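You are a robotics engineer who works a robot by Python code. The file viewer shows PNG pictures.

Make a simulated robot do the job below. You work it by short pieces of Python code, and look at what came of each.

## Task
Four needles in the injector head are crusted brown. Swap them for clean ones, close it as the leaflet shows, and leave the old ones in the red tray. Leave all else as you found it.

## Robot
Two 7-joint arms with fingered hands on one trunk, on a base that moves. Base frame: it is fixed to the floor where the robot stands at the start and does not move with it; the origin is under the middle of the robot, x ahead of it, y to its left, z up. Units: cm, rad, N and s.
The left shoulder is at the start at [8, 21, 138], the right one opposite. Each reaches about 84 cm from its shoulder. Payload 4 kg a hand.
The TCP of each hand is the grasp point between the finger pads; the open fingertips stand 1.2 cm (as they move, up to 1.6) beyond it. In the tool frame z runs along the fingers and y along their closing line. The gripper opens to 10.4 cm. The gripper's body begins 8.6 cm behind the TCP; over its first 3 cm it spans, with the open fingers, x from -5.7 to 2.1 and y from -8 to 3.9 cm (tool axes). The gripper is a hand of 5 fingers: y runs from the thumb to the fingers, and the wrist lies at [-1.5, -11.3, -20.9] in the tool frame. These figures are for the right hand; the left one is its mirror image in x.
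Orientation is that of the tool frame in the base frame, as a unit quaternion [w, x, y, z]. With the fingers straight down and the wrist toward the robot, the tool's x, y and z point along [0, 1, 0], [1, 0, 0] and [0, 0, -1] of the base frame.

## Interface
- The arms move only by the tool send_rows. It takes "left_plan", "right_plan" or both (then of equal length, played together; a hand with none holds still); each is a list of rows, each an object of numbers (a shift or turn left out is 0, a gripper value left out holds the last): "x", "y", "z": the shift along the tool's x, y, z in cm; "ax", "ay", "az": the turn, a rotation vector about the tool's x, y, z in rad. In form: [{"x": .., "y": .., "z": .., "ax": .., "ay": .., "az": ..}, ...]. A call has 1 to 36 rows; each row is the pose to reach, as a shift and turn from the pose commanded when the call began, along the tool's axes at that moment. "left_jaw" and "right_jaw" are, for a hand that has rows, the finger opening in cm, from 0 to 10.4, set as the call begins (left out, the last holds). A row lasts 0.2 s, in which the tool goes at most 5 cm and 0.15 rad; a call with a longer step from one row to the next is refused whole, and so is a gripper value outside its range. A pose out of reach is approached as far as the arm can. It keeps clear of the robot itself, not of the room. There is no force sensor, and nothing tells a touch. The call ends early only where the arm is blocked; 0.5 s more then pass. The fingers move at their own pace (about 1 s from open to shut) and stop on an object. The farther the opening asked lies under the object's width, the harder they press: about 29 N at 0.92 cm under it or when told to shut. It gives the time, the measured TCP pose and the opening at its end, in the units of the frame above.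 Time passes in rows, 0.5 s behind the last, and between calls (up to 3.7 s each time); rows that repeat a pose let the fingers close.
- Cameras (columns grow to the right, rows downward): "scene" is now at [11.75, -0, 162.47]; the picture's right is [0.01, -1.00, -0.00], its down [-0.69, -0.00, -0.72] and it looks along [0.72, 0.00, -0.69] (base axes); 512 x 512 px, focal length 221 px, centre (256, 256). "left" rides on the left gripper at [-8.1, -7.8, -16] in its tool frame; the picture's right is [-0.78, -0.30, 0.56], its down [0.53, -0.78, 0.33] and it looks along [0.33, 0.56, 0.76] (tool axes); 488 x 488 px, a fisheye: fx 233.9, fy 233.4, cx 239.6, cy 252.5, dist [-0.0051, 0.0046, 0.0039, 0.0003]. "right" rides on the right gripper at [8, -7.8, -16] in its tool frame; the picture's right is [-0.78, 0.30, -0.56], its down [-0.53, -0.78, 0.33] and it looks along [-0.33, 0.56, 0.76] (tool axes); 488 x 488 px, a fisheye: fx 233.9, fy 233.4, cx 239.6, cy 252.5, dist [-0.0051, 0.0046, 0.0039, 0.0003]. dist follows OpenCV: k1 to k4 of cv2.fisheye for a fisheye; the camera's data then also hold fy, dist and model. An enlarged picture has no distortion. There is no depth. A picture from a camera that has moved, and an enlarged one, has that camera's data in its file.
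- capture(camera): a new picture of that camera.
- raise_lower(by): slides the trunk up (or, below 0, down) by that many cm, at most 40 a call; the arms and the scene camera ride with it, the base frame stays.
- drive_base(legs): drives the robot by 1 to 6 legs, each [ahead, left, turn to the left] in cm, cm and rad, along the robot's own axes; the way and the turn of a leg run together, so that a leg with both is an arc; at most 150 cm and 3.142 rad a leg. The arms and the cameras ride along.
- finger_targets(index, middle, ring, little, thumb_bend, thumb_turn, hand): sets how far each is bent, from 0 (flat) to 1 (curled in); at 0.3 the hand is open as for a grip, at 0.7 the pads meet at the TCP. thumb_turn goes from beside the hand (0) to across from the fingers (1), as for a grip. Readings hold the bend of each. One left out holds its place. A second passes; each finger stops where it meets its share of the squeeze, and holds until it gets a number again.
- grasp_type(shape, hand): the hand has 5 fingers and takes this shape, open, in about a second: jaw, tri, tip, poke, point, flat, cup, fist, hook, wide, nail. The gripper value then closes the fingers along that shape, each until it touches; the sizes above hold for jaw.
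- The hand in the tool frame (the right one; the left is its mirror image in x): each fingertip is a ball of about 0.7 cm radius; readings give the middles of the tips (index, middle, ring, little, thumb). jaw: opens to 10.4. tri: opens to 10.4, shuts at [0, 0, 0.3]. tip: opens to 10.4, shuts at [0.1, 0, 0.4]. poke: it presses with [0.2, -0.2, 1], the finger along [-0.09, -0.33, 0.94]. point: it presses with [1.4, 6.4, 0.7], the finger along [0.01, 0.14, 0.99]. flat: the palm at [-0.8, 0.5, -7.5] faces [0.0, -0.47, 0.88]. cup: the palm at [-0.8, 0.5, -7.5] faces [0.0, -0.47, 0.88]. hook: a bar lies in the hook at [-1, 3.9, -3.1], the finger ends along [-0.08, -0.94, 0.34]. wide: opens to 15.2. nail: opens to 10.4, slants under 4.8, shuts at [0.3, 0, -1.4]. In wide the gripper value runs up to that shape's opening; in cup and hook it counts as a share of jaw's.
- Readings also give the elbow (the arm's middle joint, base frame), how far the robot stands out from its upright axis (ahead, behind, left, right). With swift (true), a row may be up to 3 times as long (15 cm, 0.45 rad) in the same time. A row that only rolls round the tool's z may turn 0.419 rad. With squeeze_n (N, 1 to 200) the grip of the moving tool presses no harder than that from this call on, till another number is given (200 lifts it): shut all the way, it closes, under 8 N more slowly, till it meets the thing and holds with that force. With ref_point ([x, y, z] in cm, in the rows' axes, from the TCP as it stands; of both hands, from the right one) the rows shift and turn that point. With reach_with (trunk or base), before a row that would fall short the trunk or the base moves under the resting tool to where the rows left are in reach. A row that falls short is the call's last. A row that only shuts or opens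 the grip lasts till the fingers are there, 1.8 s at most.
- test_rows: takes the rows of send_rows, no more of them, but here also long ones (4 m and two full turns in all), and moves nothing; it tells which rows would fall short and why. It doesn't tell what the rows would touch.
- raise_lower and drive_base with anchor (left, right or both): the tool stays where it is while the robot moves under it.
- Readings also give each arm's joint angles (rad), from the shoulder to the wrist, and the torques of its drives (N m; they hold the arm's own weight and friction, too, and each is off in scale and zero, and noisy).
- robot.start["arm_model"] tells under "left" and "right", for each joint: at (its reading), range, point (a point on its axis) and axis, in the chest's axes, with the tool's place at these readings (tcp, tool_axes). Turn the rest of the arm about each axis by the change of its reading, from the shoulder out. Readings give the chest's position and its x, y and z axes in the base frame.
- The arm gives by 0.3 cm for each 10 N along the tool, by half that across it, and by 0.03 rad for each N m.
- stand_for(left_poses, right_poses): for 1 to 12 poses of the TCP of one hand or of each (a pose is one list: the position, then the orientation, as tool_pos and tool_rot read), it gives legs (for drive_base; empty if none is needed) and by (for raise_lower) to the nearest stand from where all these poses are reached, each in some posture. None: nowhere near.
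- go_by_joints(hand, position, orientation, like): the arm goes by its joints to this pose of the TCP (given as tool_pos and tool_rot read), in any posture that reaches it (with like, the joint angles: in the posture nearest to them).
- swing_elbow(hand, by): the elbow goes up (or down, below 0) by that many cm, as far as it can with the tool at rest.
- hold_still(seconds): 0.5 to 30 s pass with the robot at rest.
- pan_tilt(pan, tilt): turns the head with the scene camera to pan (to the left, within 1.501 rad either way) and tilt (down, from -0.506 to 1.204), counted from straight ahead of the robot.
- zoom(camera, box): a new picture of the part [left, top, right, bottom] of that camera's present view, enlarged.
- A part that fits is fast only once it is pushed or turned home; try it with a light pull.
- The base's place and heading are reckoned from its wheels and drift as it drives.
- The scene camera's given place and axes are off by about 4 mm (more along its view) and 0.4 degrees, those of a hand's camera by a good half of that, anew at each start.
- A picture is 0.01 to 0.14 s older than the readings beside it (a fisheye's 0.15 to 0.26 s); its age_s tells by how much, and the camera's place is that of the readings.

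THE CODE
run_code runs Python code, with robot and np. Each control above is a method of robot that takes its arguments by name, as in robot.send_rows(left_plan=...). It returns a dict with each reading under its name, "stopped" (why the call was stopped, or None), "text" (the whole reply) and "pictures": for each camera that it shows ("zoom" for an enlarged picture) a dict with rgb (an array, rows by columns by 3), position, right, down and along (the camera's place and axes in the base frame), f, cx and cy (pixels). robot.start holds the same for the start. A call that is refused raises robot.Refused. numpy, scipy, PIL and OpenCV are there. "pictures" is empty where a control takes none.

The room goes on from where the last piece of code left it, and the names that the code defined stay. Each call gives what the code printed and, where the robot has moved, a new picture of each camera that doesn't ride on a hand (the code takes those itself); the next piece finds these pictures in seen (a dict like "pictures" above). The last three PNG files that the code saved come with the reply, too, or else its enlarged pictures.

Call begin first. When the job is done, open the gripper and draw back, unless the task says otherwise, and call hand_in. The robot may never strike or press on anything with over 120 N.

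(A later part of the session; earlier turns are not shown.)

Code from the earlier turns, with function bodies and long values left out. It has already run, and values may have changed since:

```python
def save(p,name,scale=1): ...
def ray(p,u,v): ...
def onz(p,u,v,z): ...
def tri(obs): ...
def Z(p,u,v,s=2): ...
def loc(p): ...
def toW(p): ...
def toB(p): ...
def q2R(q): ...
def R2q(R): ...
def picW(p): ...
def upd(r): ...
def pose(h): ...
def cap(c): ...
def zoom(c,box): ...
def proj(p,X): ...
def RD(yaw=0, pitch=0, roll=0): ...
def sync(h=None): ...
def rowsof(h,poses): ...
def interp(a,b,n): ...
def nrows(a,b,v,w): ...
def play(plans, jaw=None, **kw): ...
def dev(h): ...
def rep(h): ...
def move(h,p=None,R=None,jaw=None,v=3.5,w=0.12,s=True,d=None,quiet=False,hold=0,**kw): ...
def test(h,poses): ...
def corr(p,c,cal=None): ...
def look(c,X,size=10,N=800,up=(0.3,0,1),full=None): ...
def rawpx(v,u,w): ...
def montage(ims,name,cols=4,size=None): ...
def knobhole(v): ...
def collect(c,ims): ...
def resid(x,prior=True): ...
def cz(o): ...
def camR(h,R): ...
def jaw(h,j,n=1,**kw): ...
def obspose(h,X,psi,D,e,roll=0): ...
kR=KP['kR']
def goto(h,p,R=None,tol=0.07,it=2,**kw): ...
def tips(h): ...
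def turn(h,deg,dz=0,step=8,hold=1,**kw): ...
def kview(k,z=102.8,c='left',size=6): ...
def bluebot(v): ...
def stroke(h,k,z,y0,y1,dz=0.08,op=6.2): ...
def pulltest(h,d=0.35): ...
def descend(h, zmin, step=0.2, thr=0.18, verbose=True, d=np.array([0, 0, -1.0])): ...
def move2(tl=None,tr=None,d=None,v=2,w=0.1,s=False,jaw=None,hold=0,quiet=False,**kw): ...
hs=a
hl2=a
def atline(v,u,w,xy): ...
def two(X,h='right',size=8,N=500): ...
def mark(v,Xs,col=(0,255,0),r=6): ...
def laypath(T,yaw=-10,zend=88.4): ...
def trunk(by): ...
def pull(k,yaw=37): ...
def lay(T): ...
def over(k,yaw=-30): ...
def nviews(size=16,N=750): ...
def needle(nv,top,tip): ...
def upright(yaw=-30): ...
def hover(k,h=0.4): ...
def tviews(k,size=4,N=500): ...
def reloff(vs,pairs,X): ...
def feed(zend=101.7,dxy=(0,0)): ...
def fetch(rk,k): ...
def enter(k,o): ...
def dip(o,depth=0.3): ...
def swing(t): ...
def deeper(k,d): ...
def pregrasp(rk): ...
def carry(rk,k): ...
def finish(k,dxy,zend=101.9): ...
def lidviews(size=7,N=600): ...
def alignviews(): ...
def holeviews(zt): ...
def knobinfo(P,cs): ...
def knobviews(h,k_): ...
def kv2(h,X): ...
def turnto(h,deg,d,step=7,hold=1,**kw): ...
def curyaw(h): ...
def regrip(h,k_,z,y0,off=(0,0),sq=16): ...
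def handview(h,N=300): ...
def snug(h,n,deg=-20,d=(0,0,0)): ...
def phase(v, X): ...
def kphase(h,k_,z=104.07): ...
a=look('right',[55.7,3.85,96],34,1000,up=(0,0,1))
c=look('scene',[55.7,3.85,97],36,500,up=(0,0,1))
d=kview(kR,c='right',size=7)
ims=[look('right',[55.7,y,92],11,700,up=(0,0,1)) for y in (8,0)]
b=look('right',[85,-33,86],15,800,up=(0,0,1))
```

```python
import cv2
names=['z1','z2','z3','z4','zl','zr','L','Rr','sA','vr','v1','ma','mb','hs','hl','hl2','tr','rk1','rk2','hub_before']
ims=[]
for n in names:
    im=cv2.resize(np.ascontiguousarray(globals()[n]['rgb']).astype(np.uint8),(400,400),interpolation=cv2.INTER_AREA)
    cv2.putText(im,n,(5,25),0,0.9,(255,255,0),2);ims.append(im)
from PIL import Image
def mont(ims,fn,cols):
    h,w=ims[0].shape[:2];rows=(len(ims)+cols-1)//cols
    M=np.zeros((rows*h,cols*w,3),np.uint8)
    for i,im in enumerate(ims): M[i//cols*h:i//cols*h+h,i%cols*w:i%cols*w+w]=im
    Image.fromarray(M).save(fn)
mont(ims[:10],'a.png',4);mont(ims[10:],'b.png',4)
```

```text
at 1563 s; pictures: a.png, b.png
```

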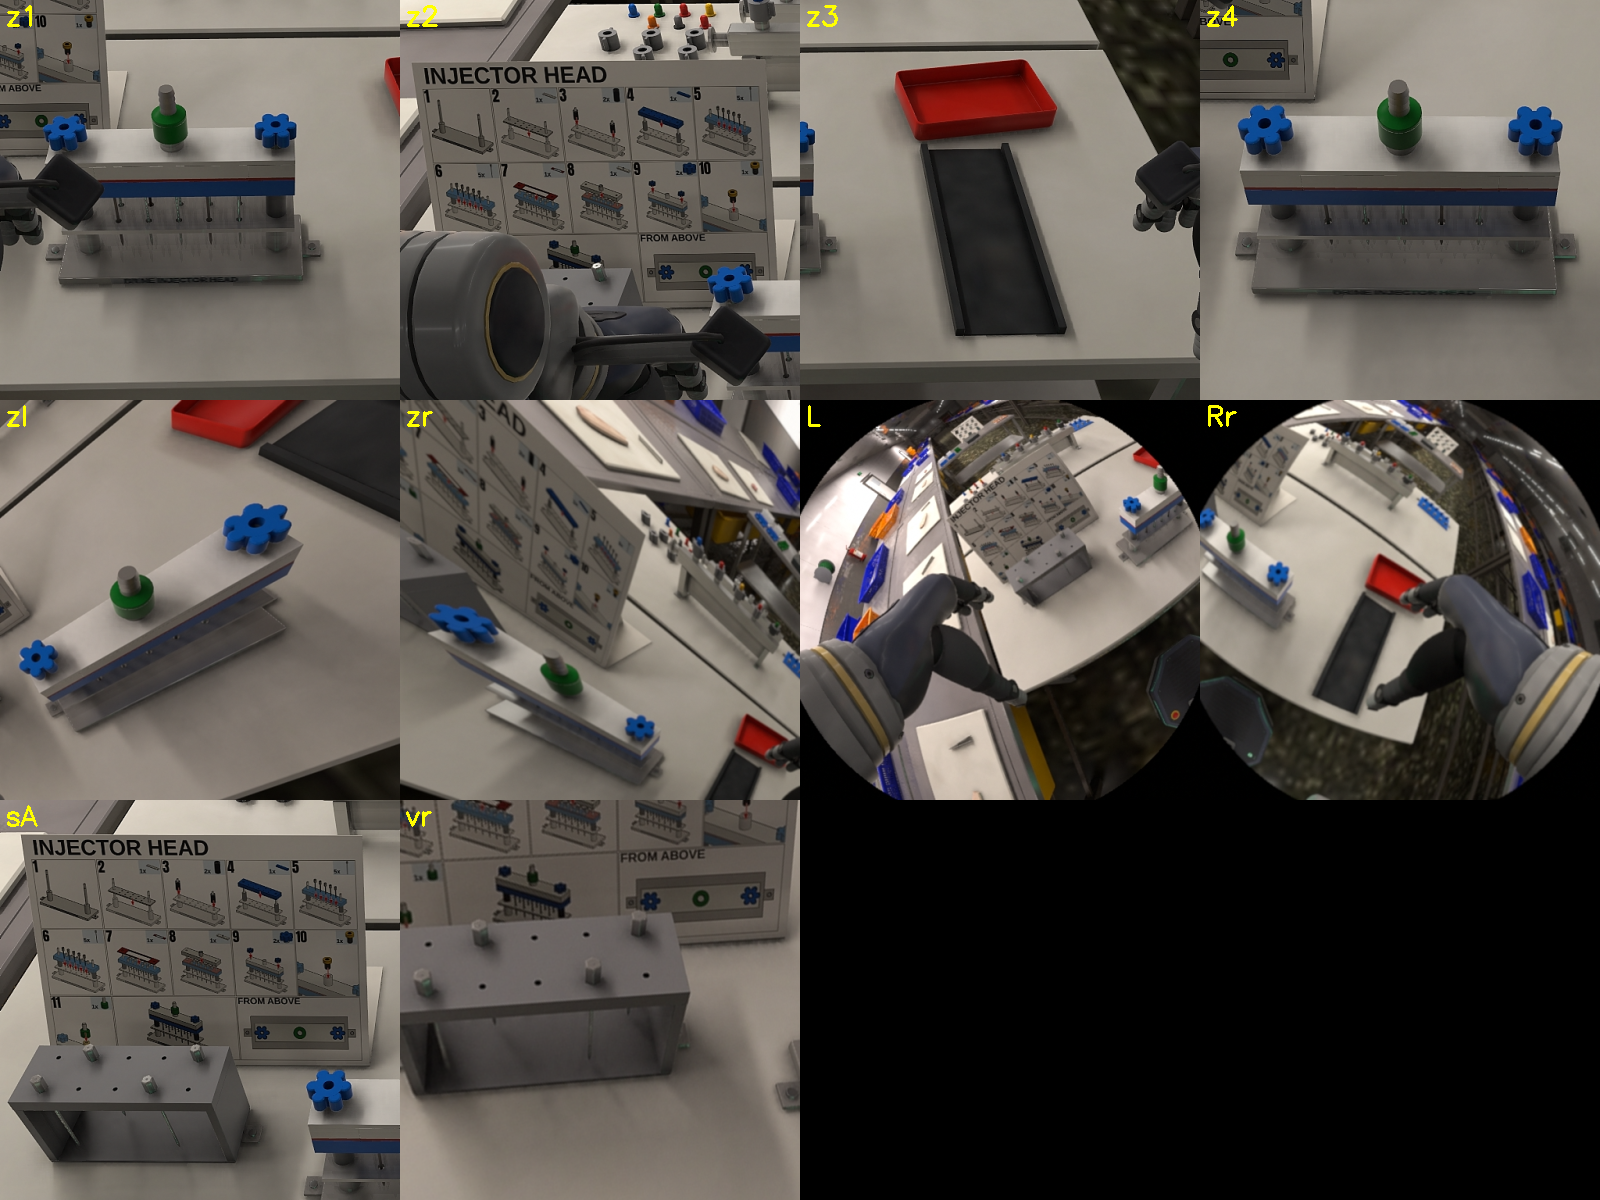

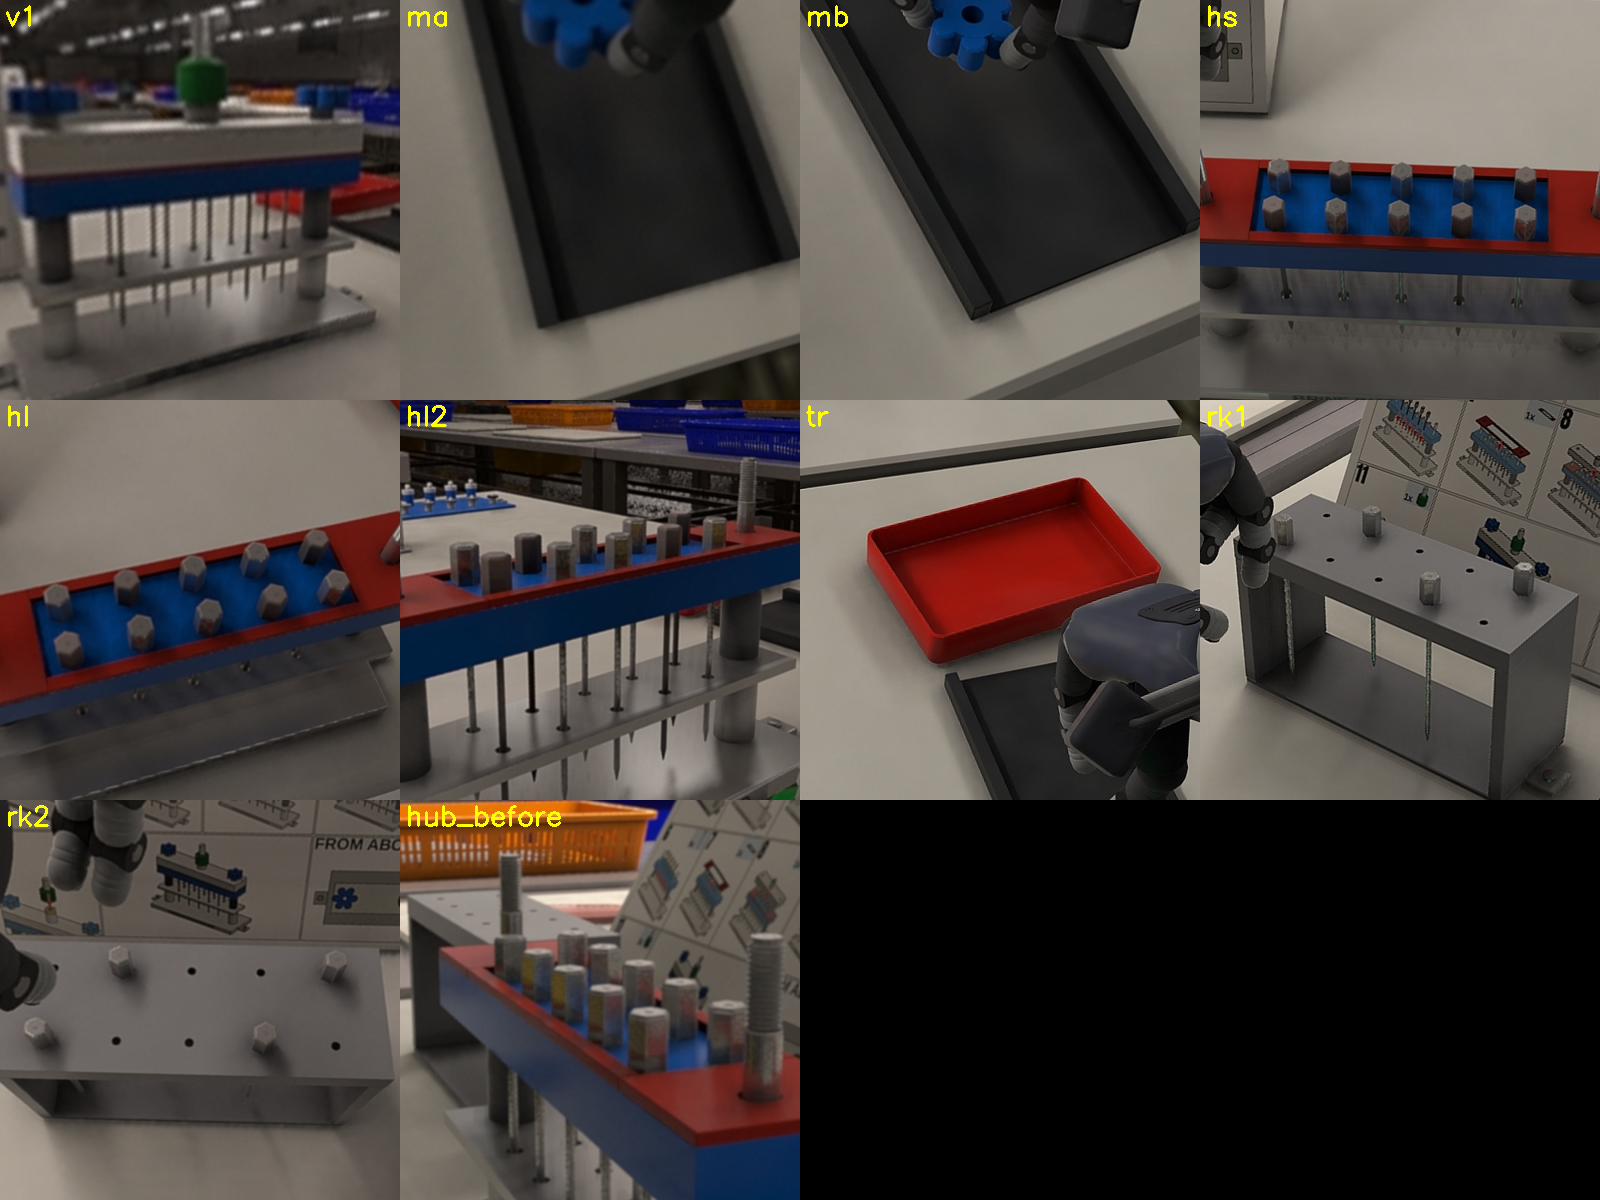

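```python
def big(v,N=1100,g=1.0):
    im=cv2.resize(np.ascontiguousarray(v['rgb']).astype(np.uint8),(N,N),interpolation=cv2.INTER_CUBIC)
    return np.clip(im.astype(float)*g,0,255).astype(np.uint8)
Image.fromarray(big(hl2,1100,1.6)).save('a.png')
Image.fromarray(big(hs,1100,1.6)).save('b.png')
```

```text
at 1563 s; pictures: a.png, b.png
```

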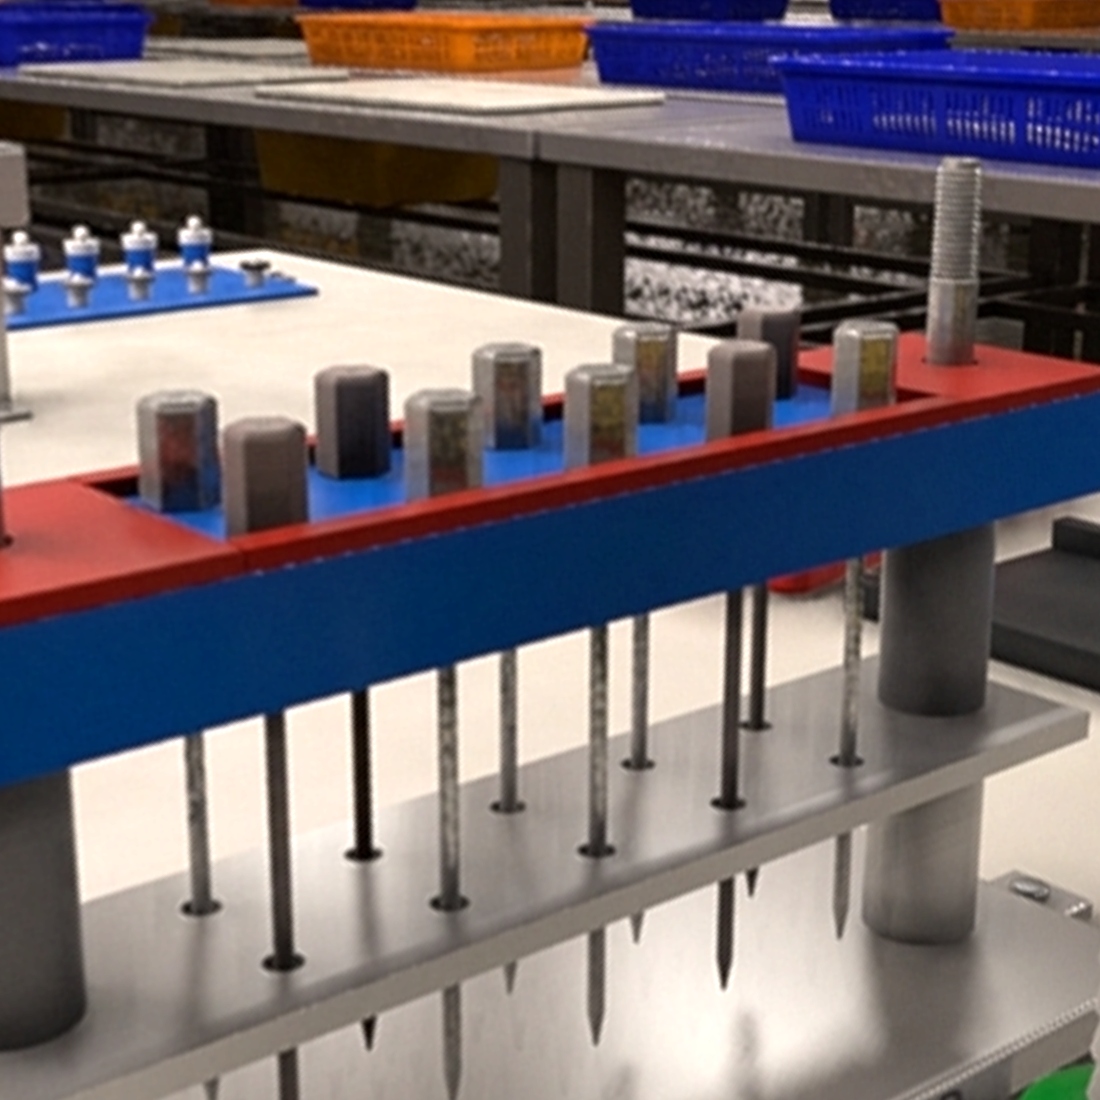

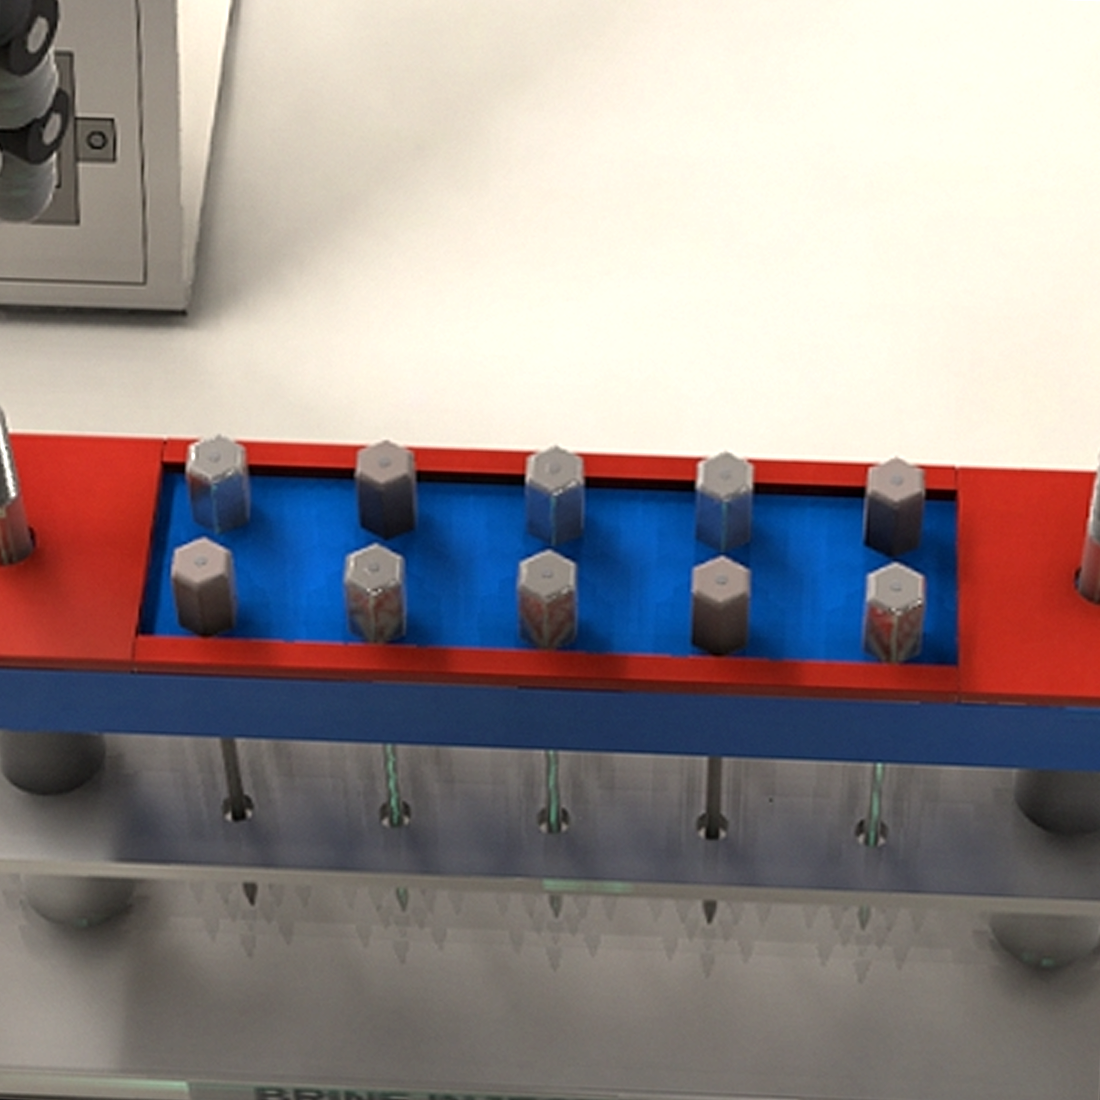

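```python
move('right',[60,-40,114],RD(0,20))
move('right',[42,-36,120],RD(10,10),jaw=10.4)
jaw('right',10.4,4)
jaw('left',10.4,4)
r=robot.hold_still(seconds=2);upd(r)
rep('left');rep('right')
a=look('scene',[62,0,90],110,1000,up=(0,0,1))
b=look('scene',[85,-33,86],24,500,up=(0,0,1))
c=look('scene',[55.7,3.85,97],36,500,up=(0,0,1))
save(a,'a.png');montage([b,c],'b.png',2)
```

```text
right pos [ 59.89 -40.04 114.02] dev [-0.11 -0.04  0.02] [ 0.03 -0.14 -0.19] open 2.92
right pos [ 42.32 -36.06 119.97] dev [ 0.32 -0.06 -0.03] [-0.24 -0.29  0.06] open 9.75
left pos [ 42.18  36.01 120.09] dev [0.18 0.01 0.09] [ 0.02 -0.16  0.07] open 9.67
right pos [ 42.3  -35.94 120.12] dev [0.3  0.06 0.12] [-0.2  -0.19  0.07] open 9.75
at 1576 s; pictures: scene, a.png, b.png
```

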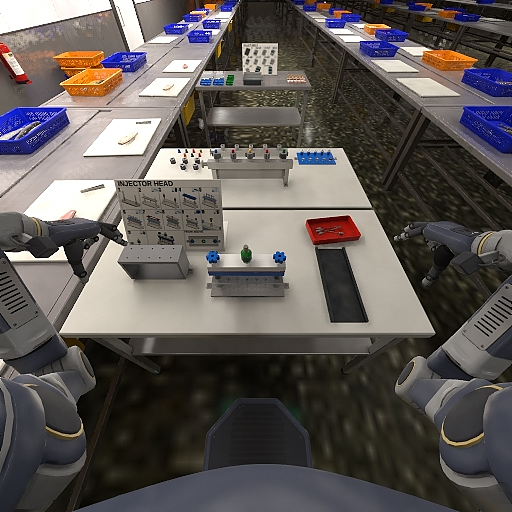

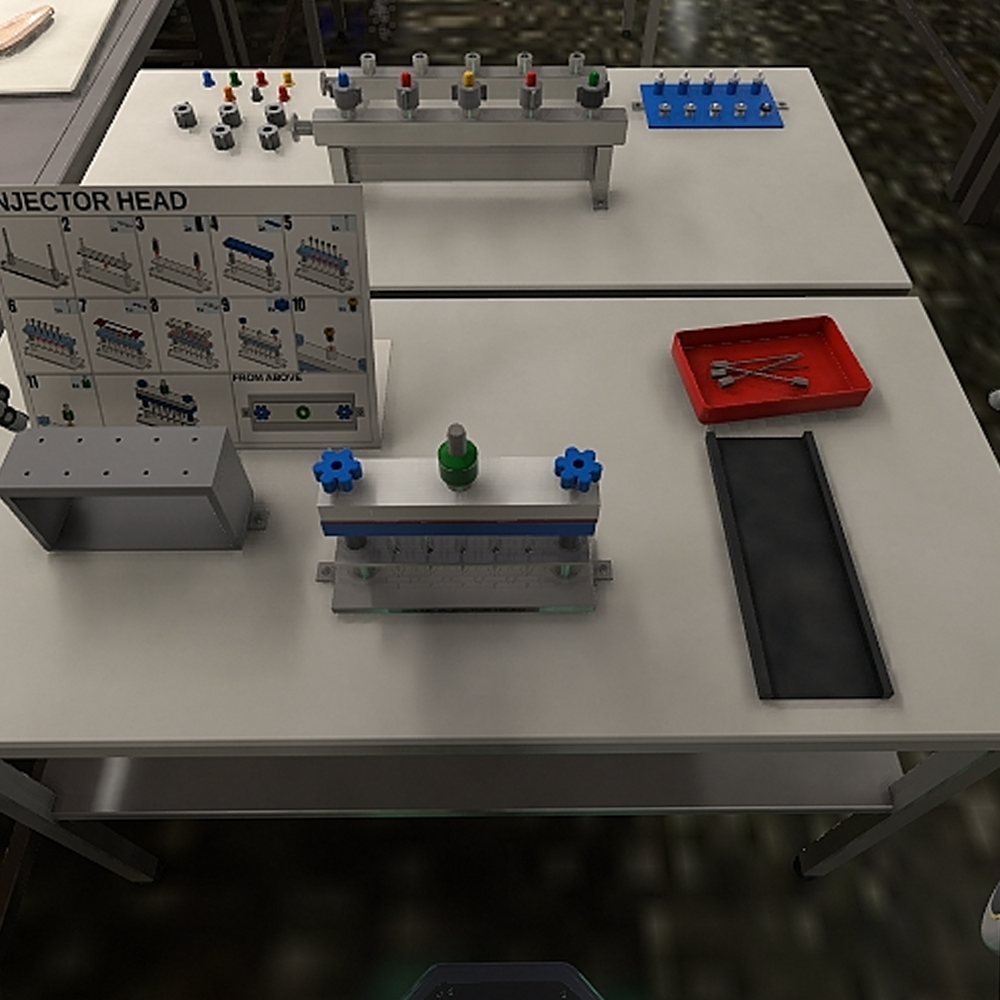

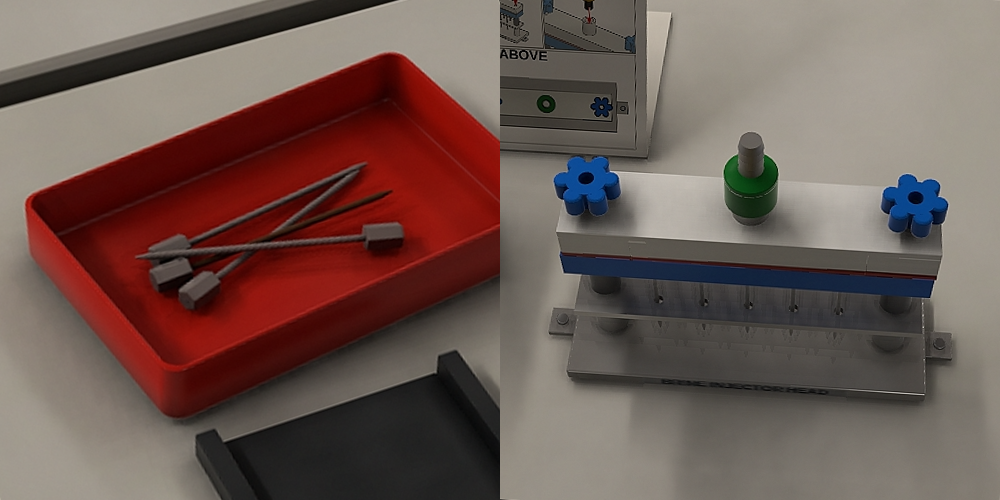

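Request:
hand_in()

```text
Handed in.
```

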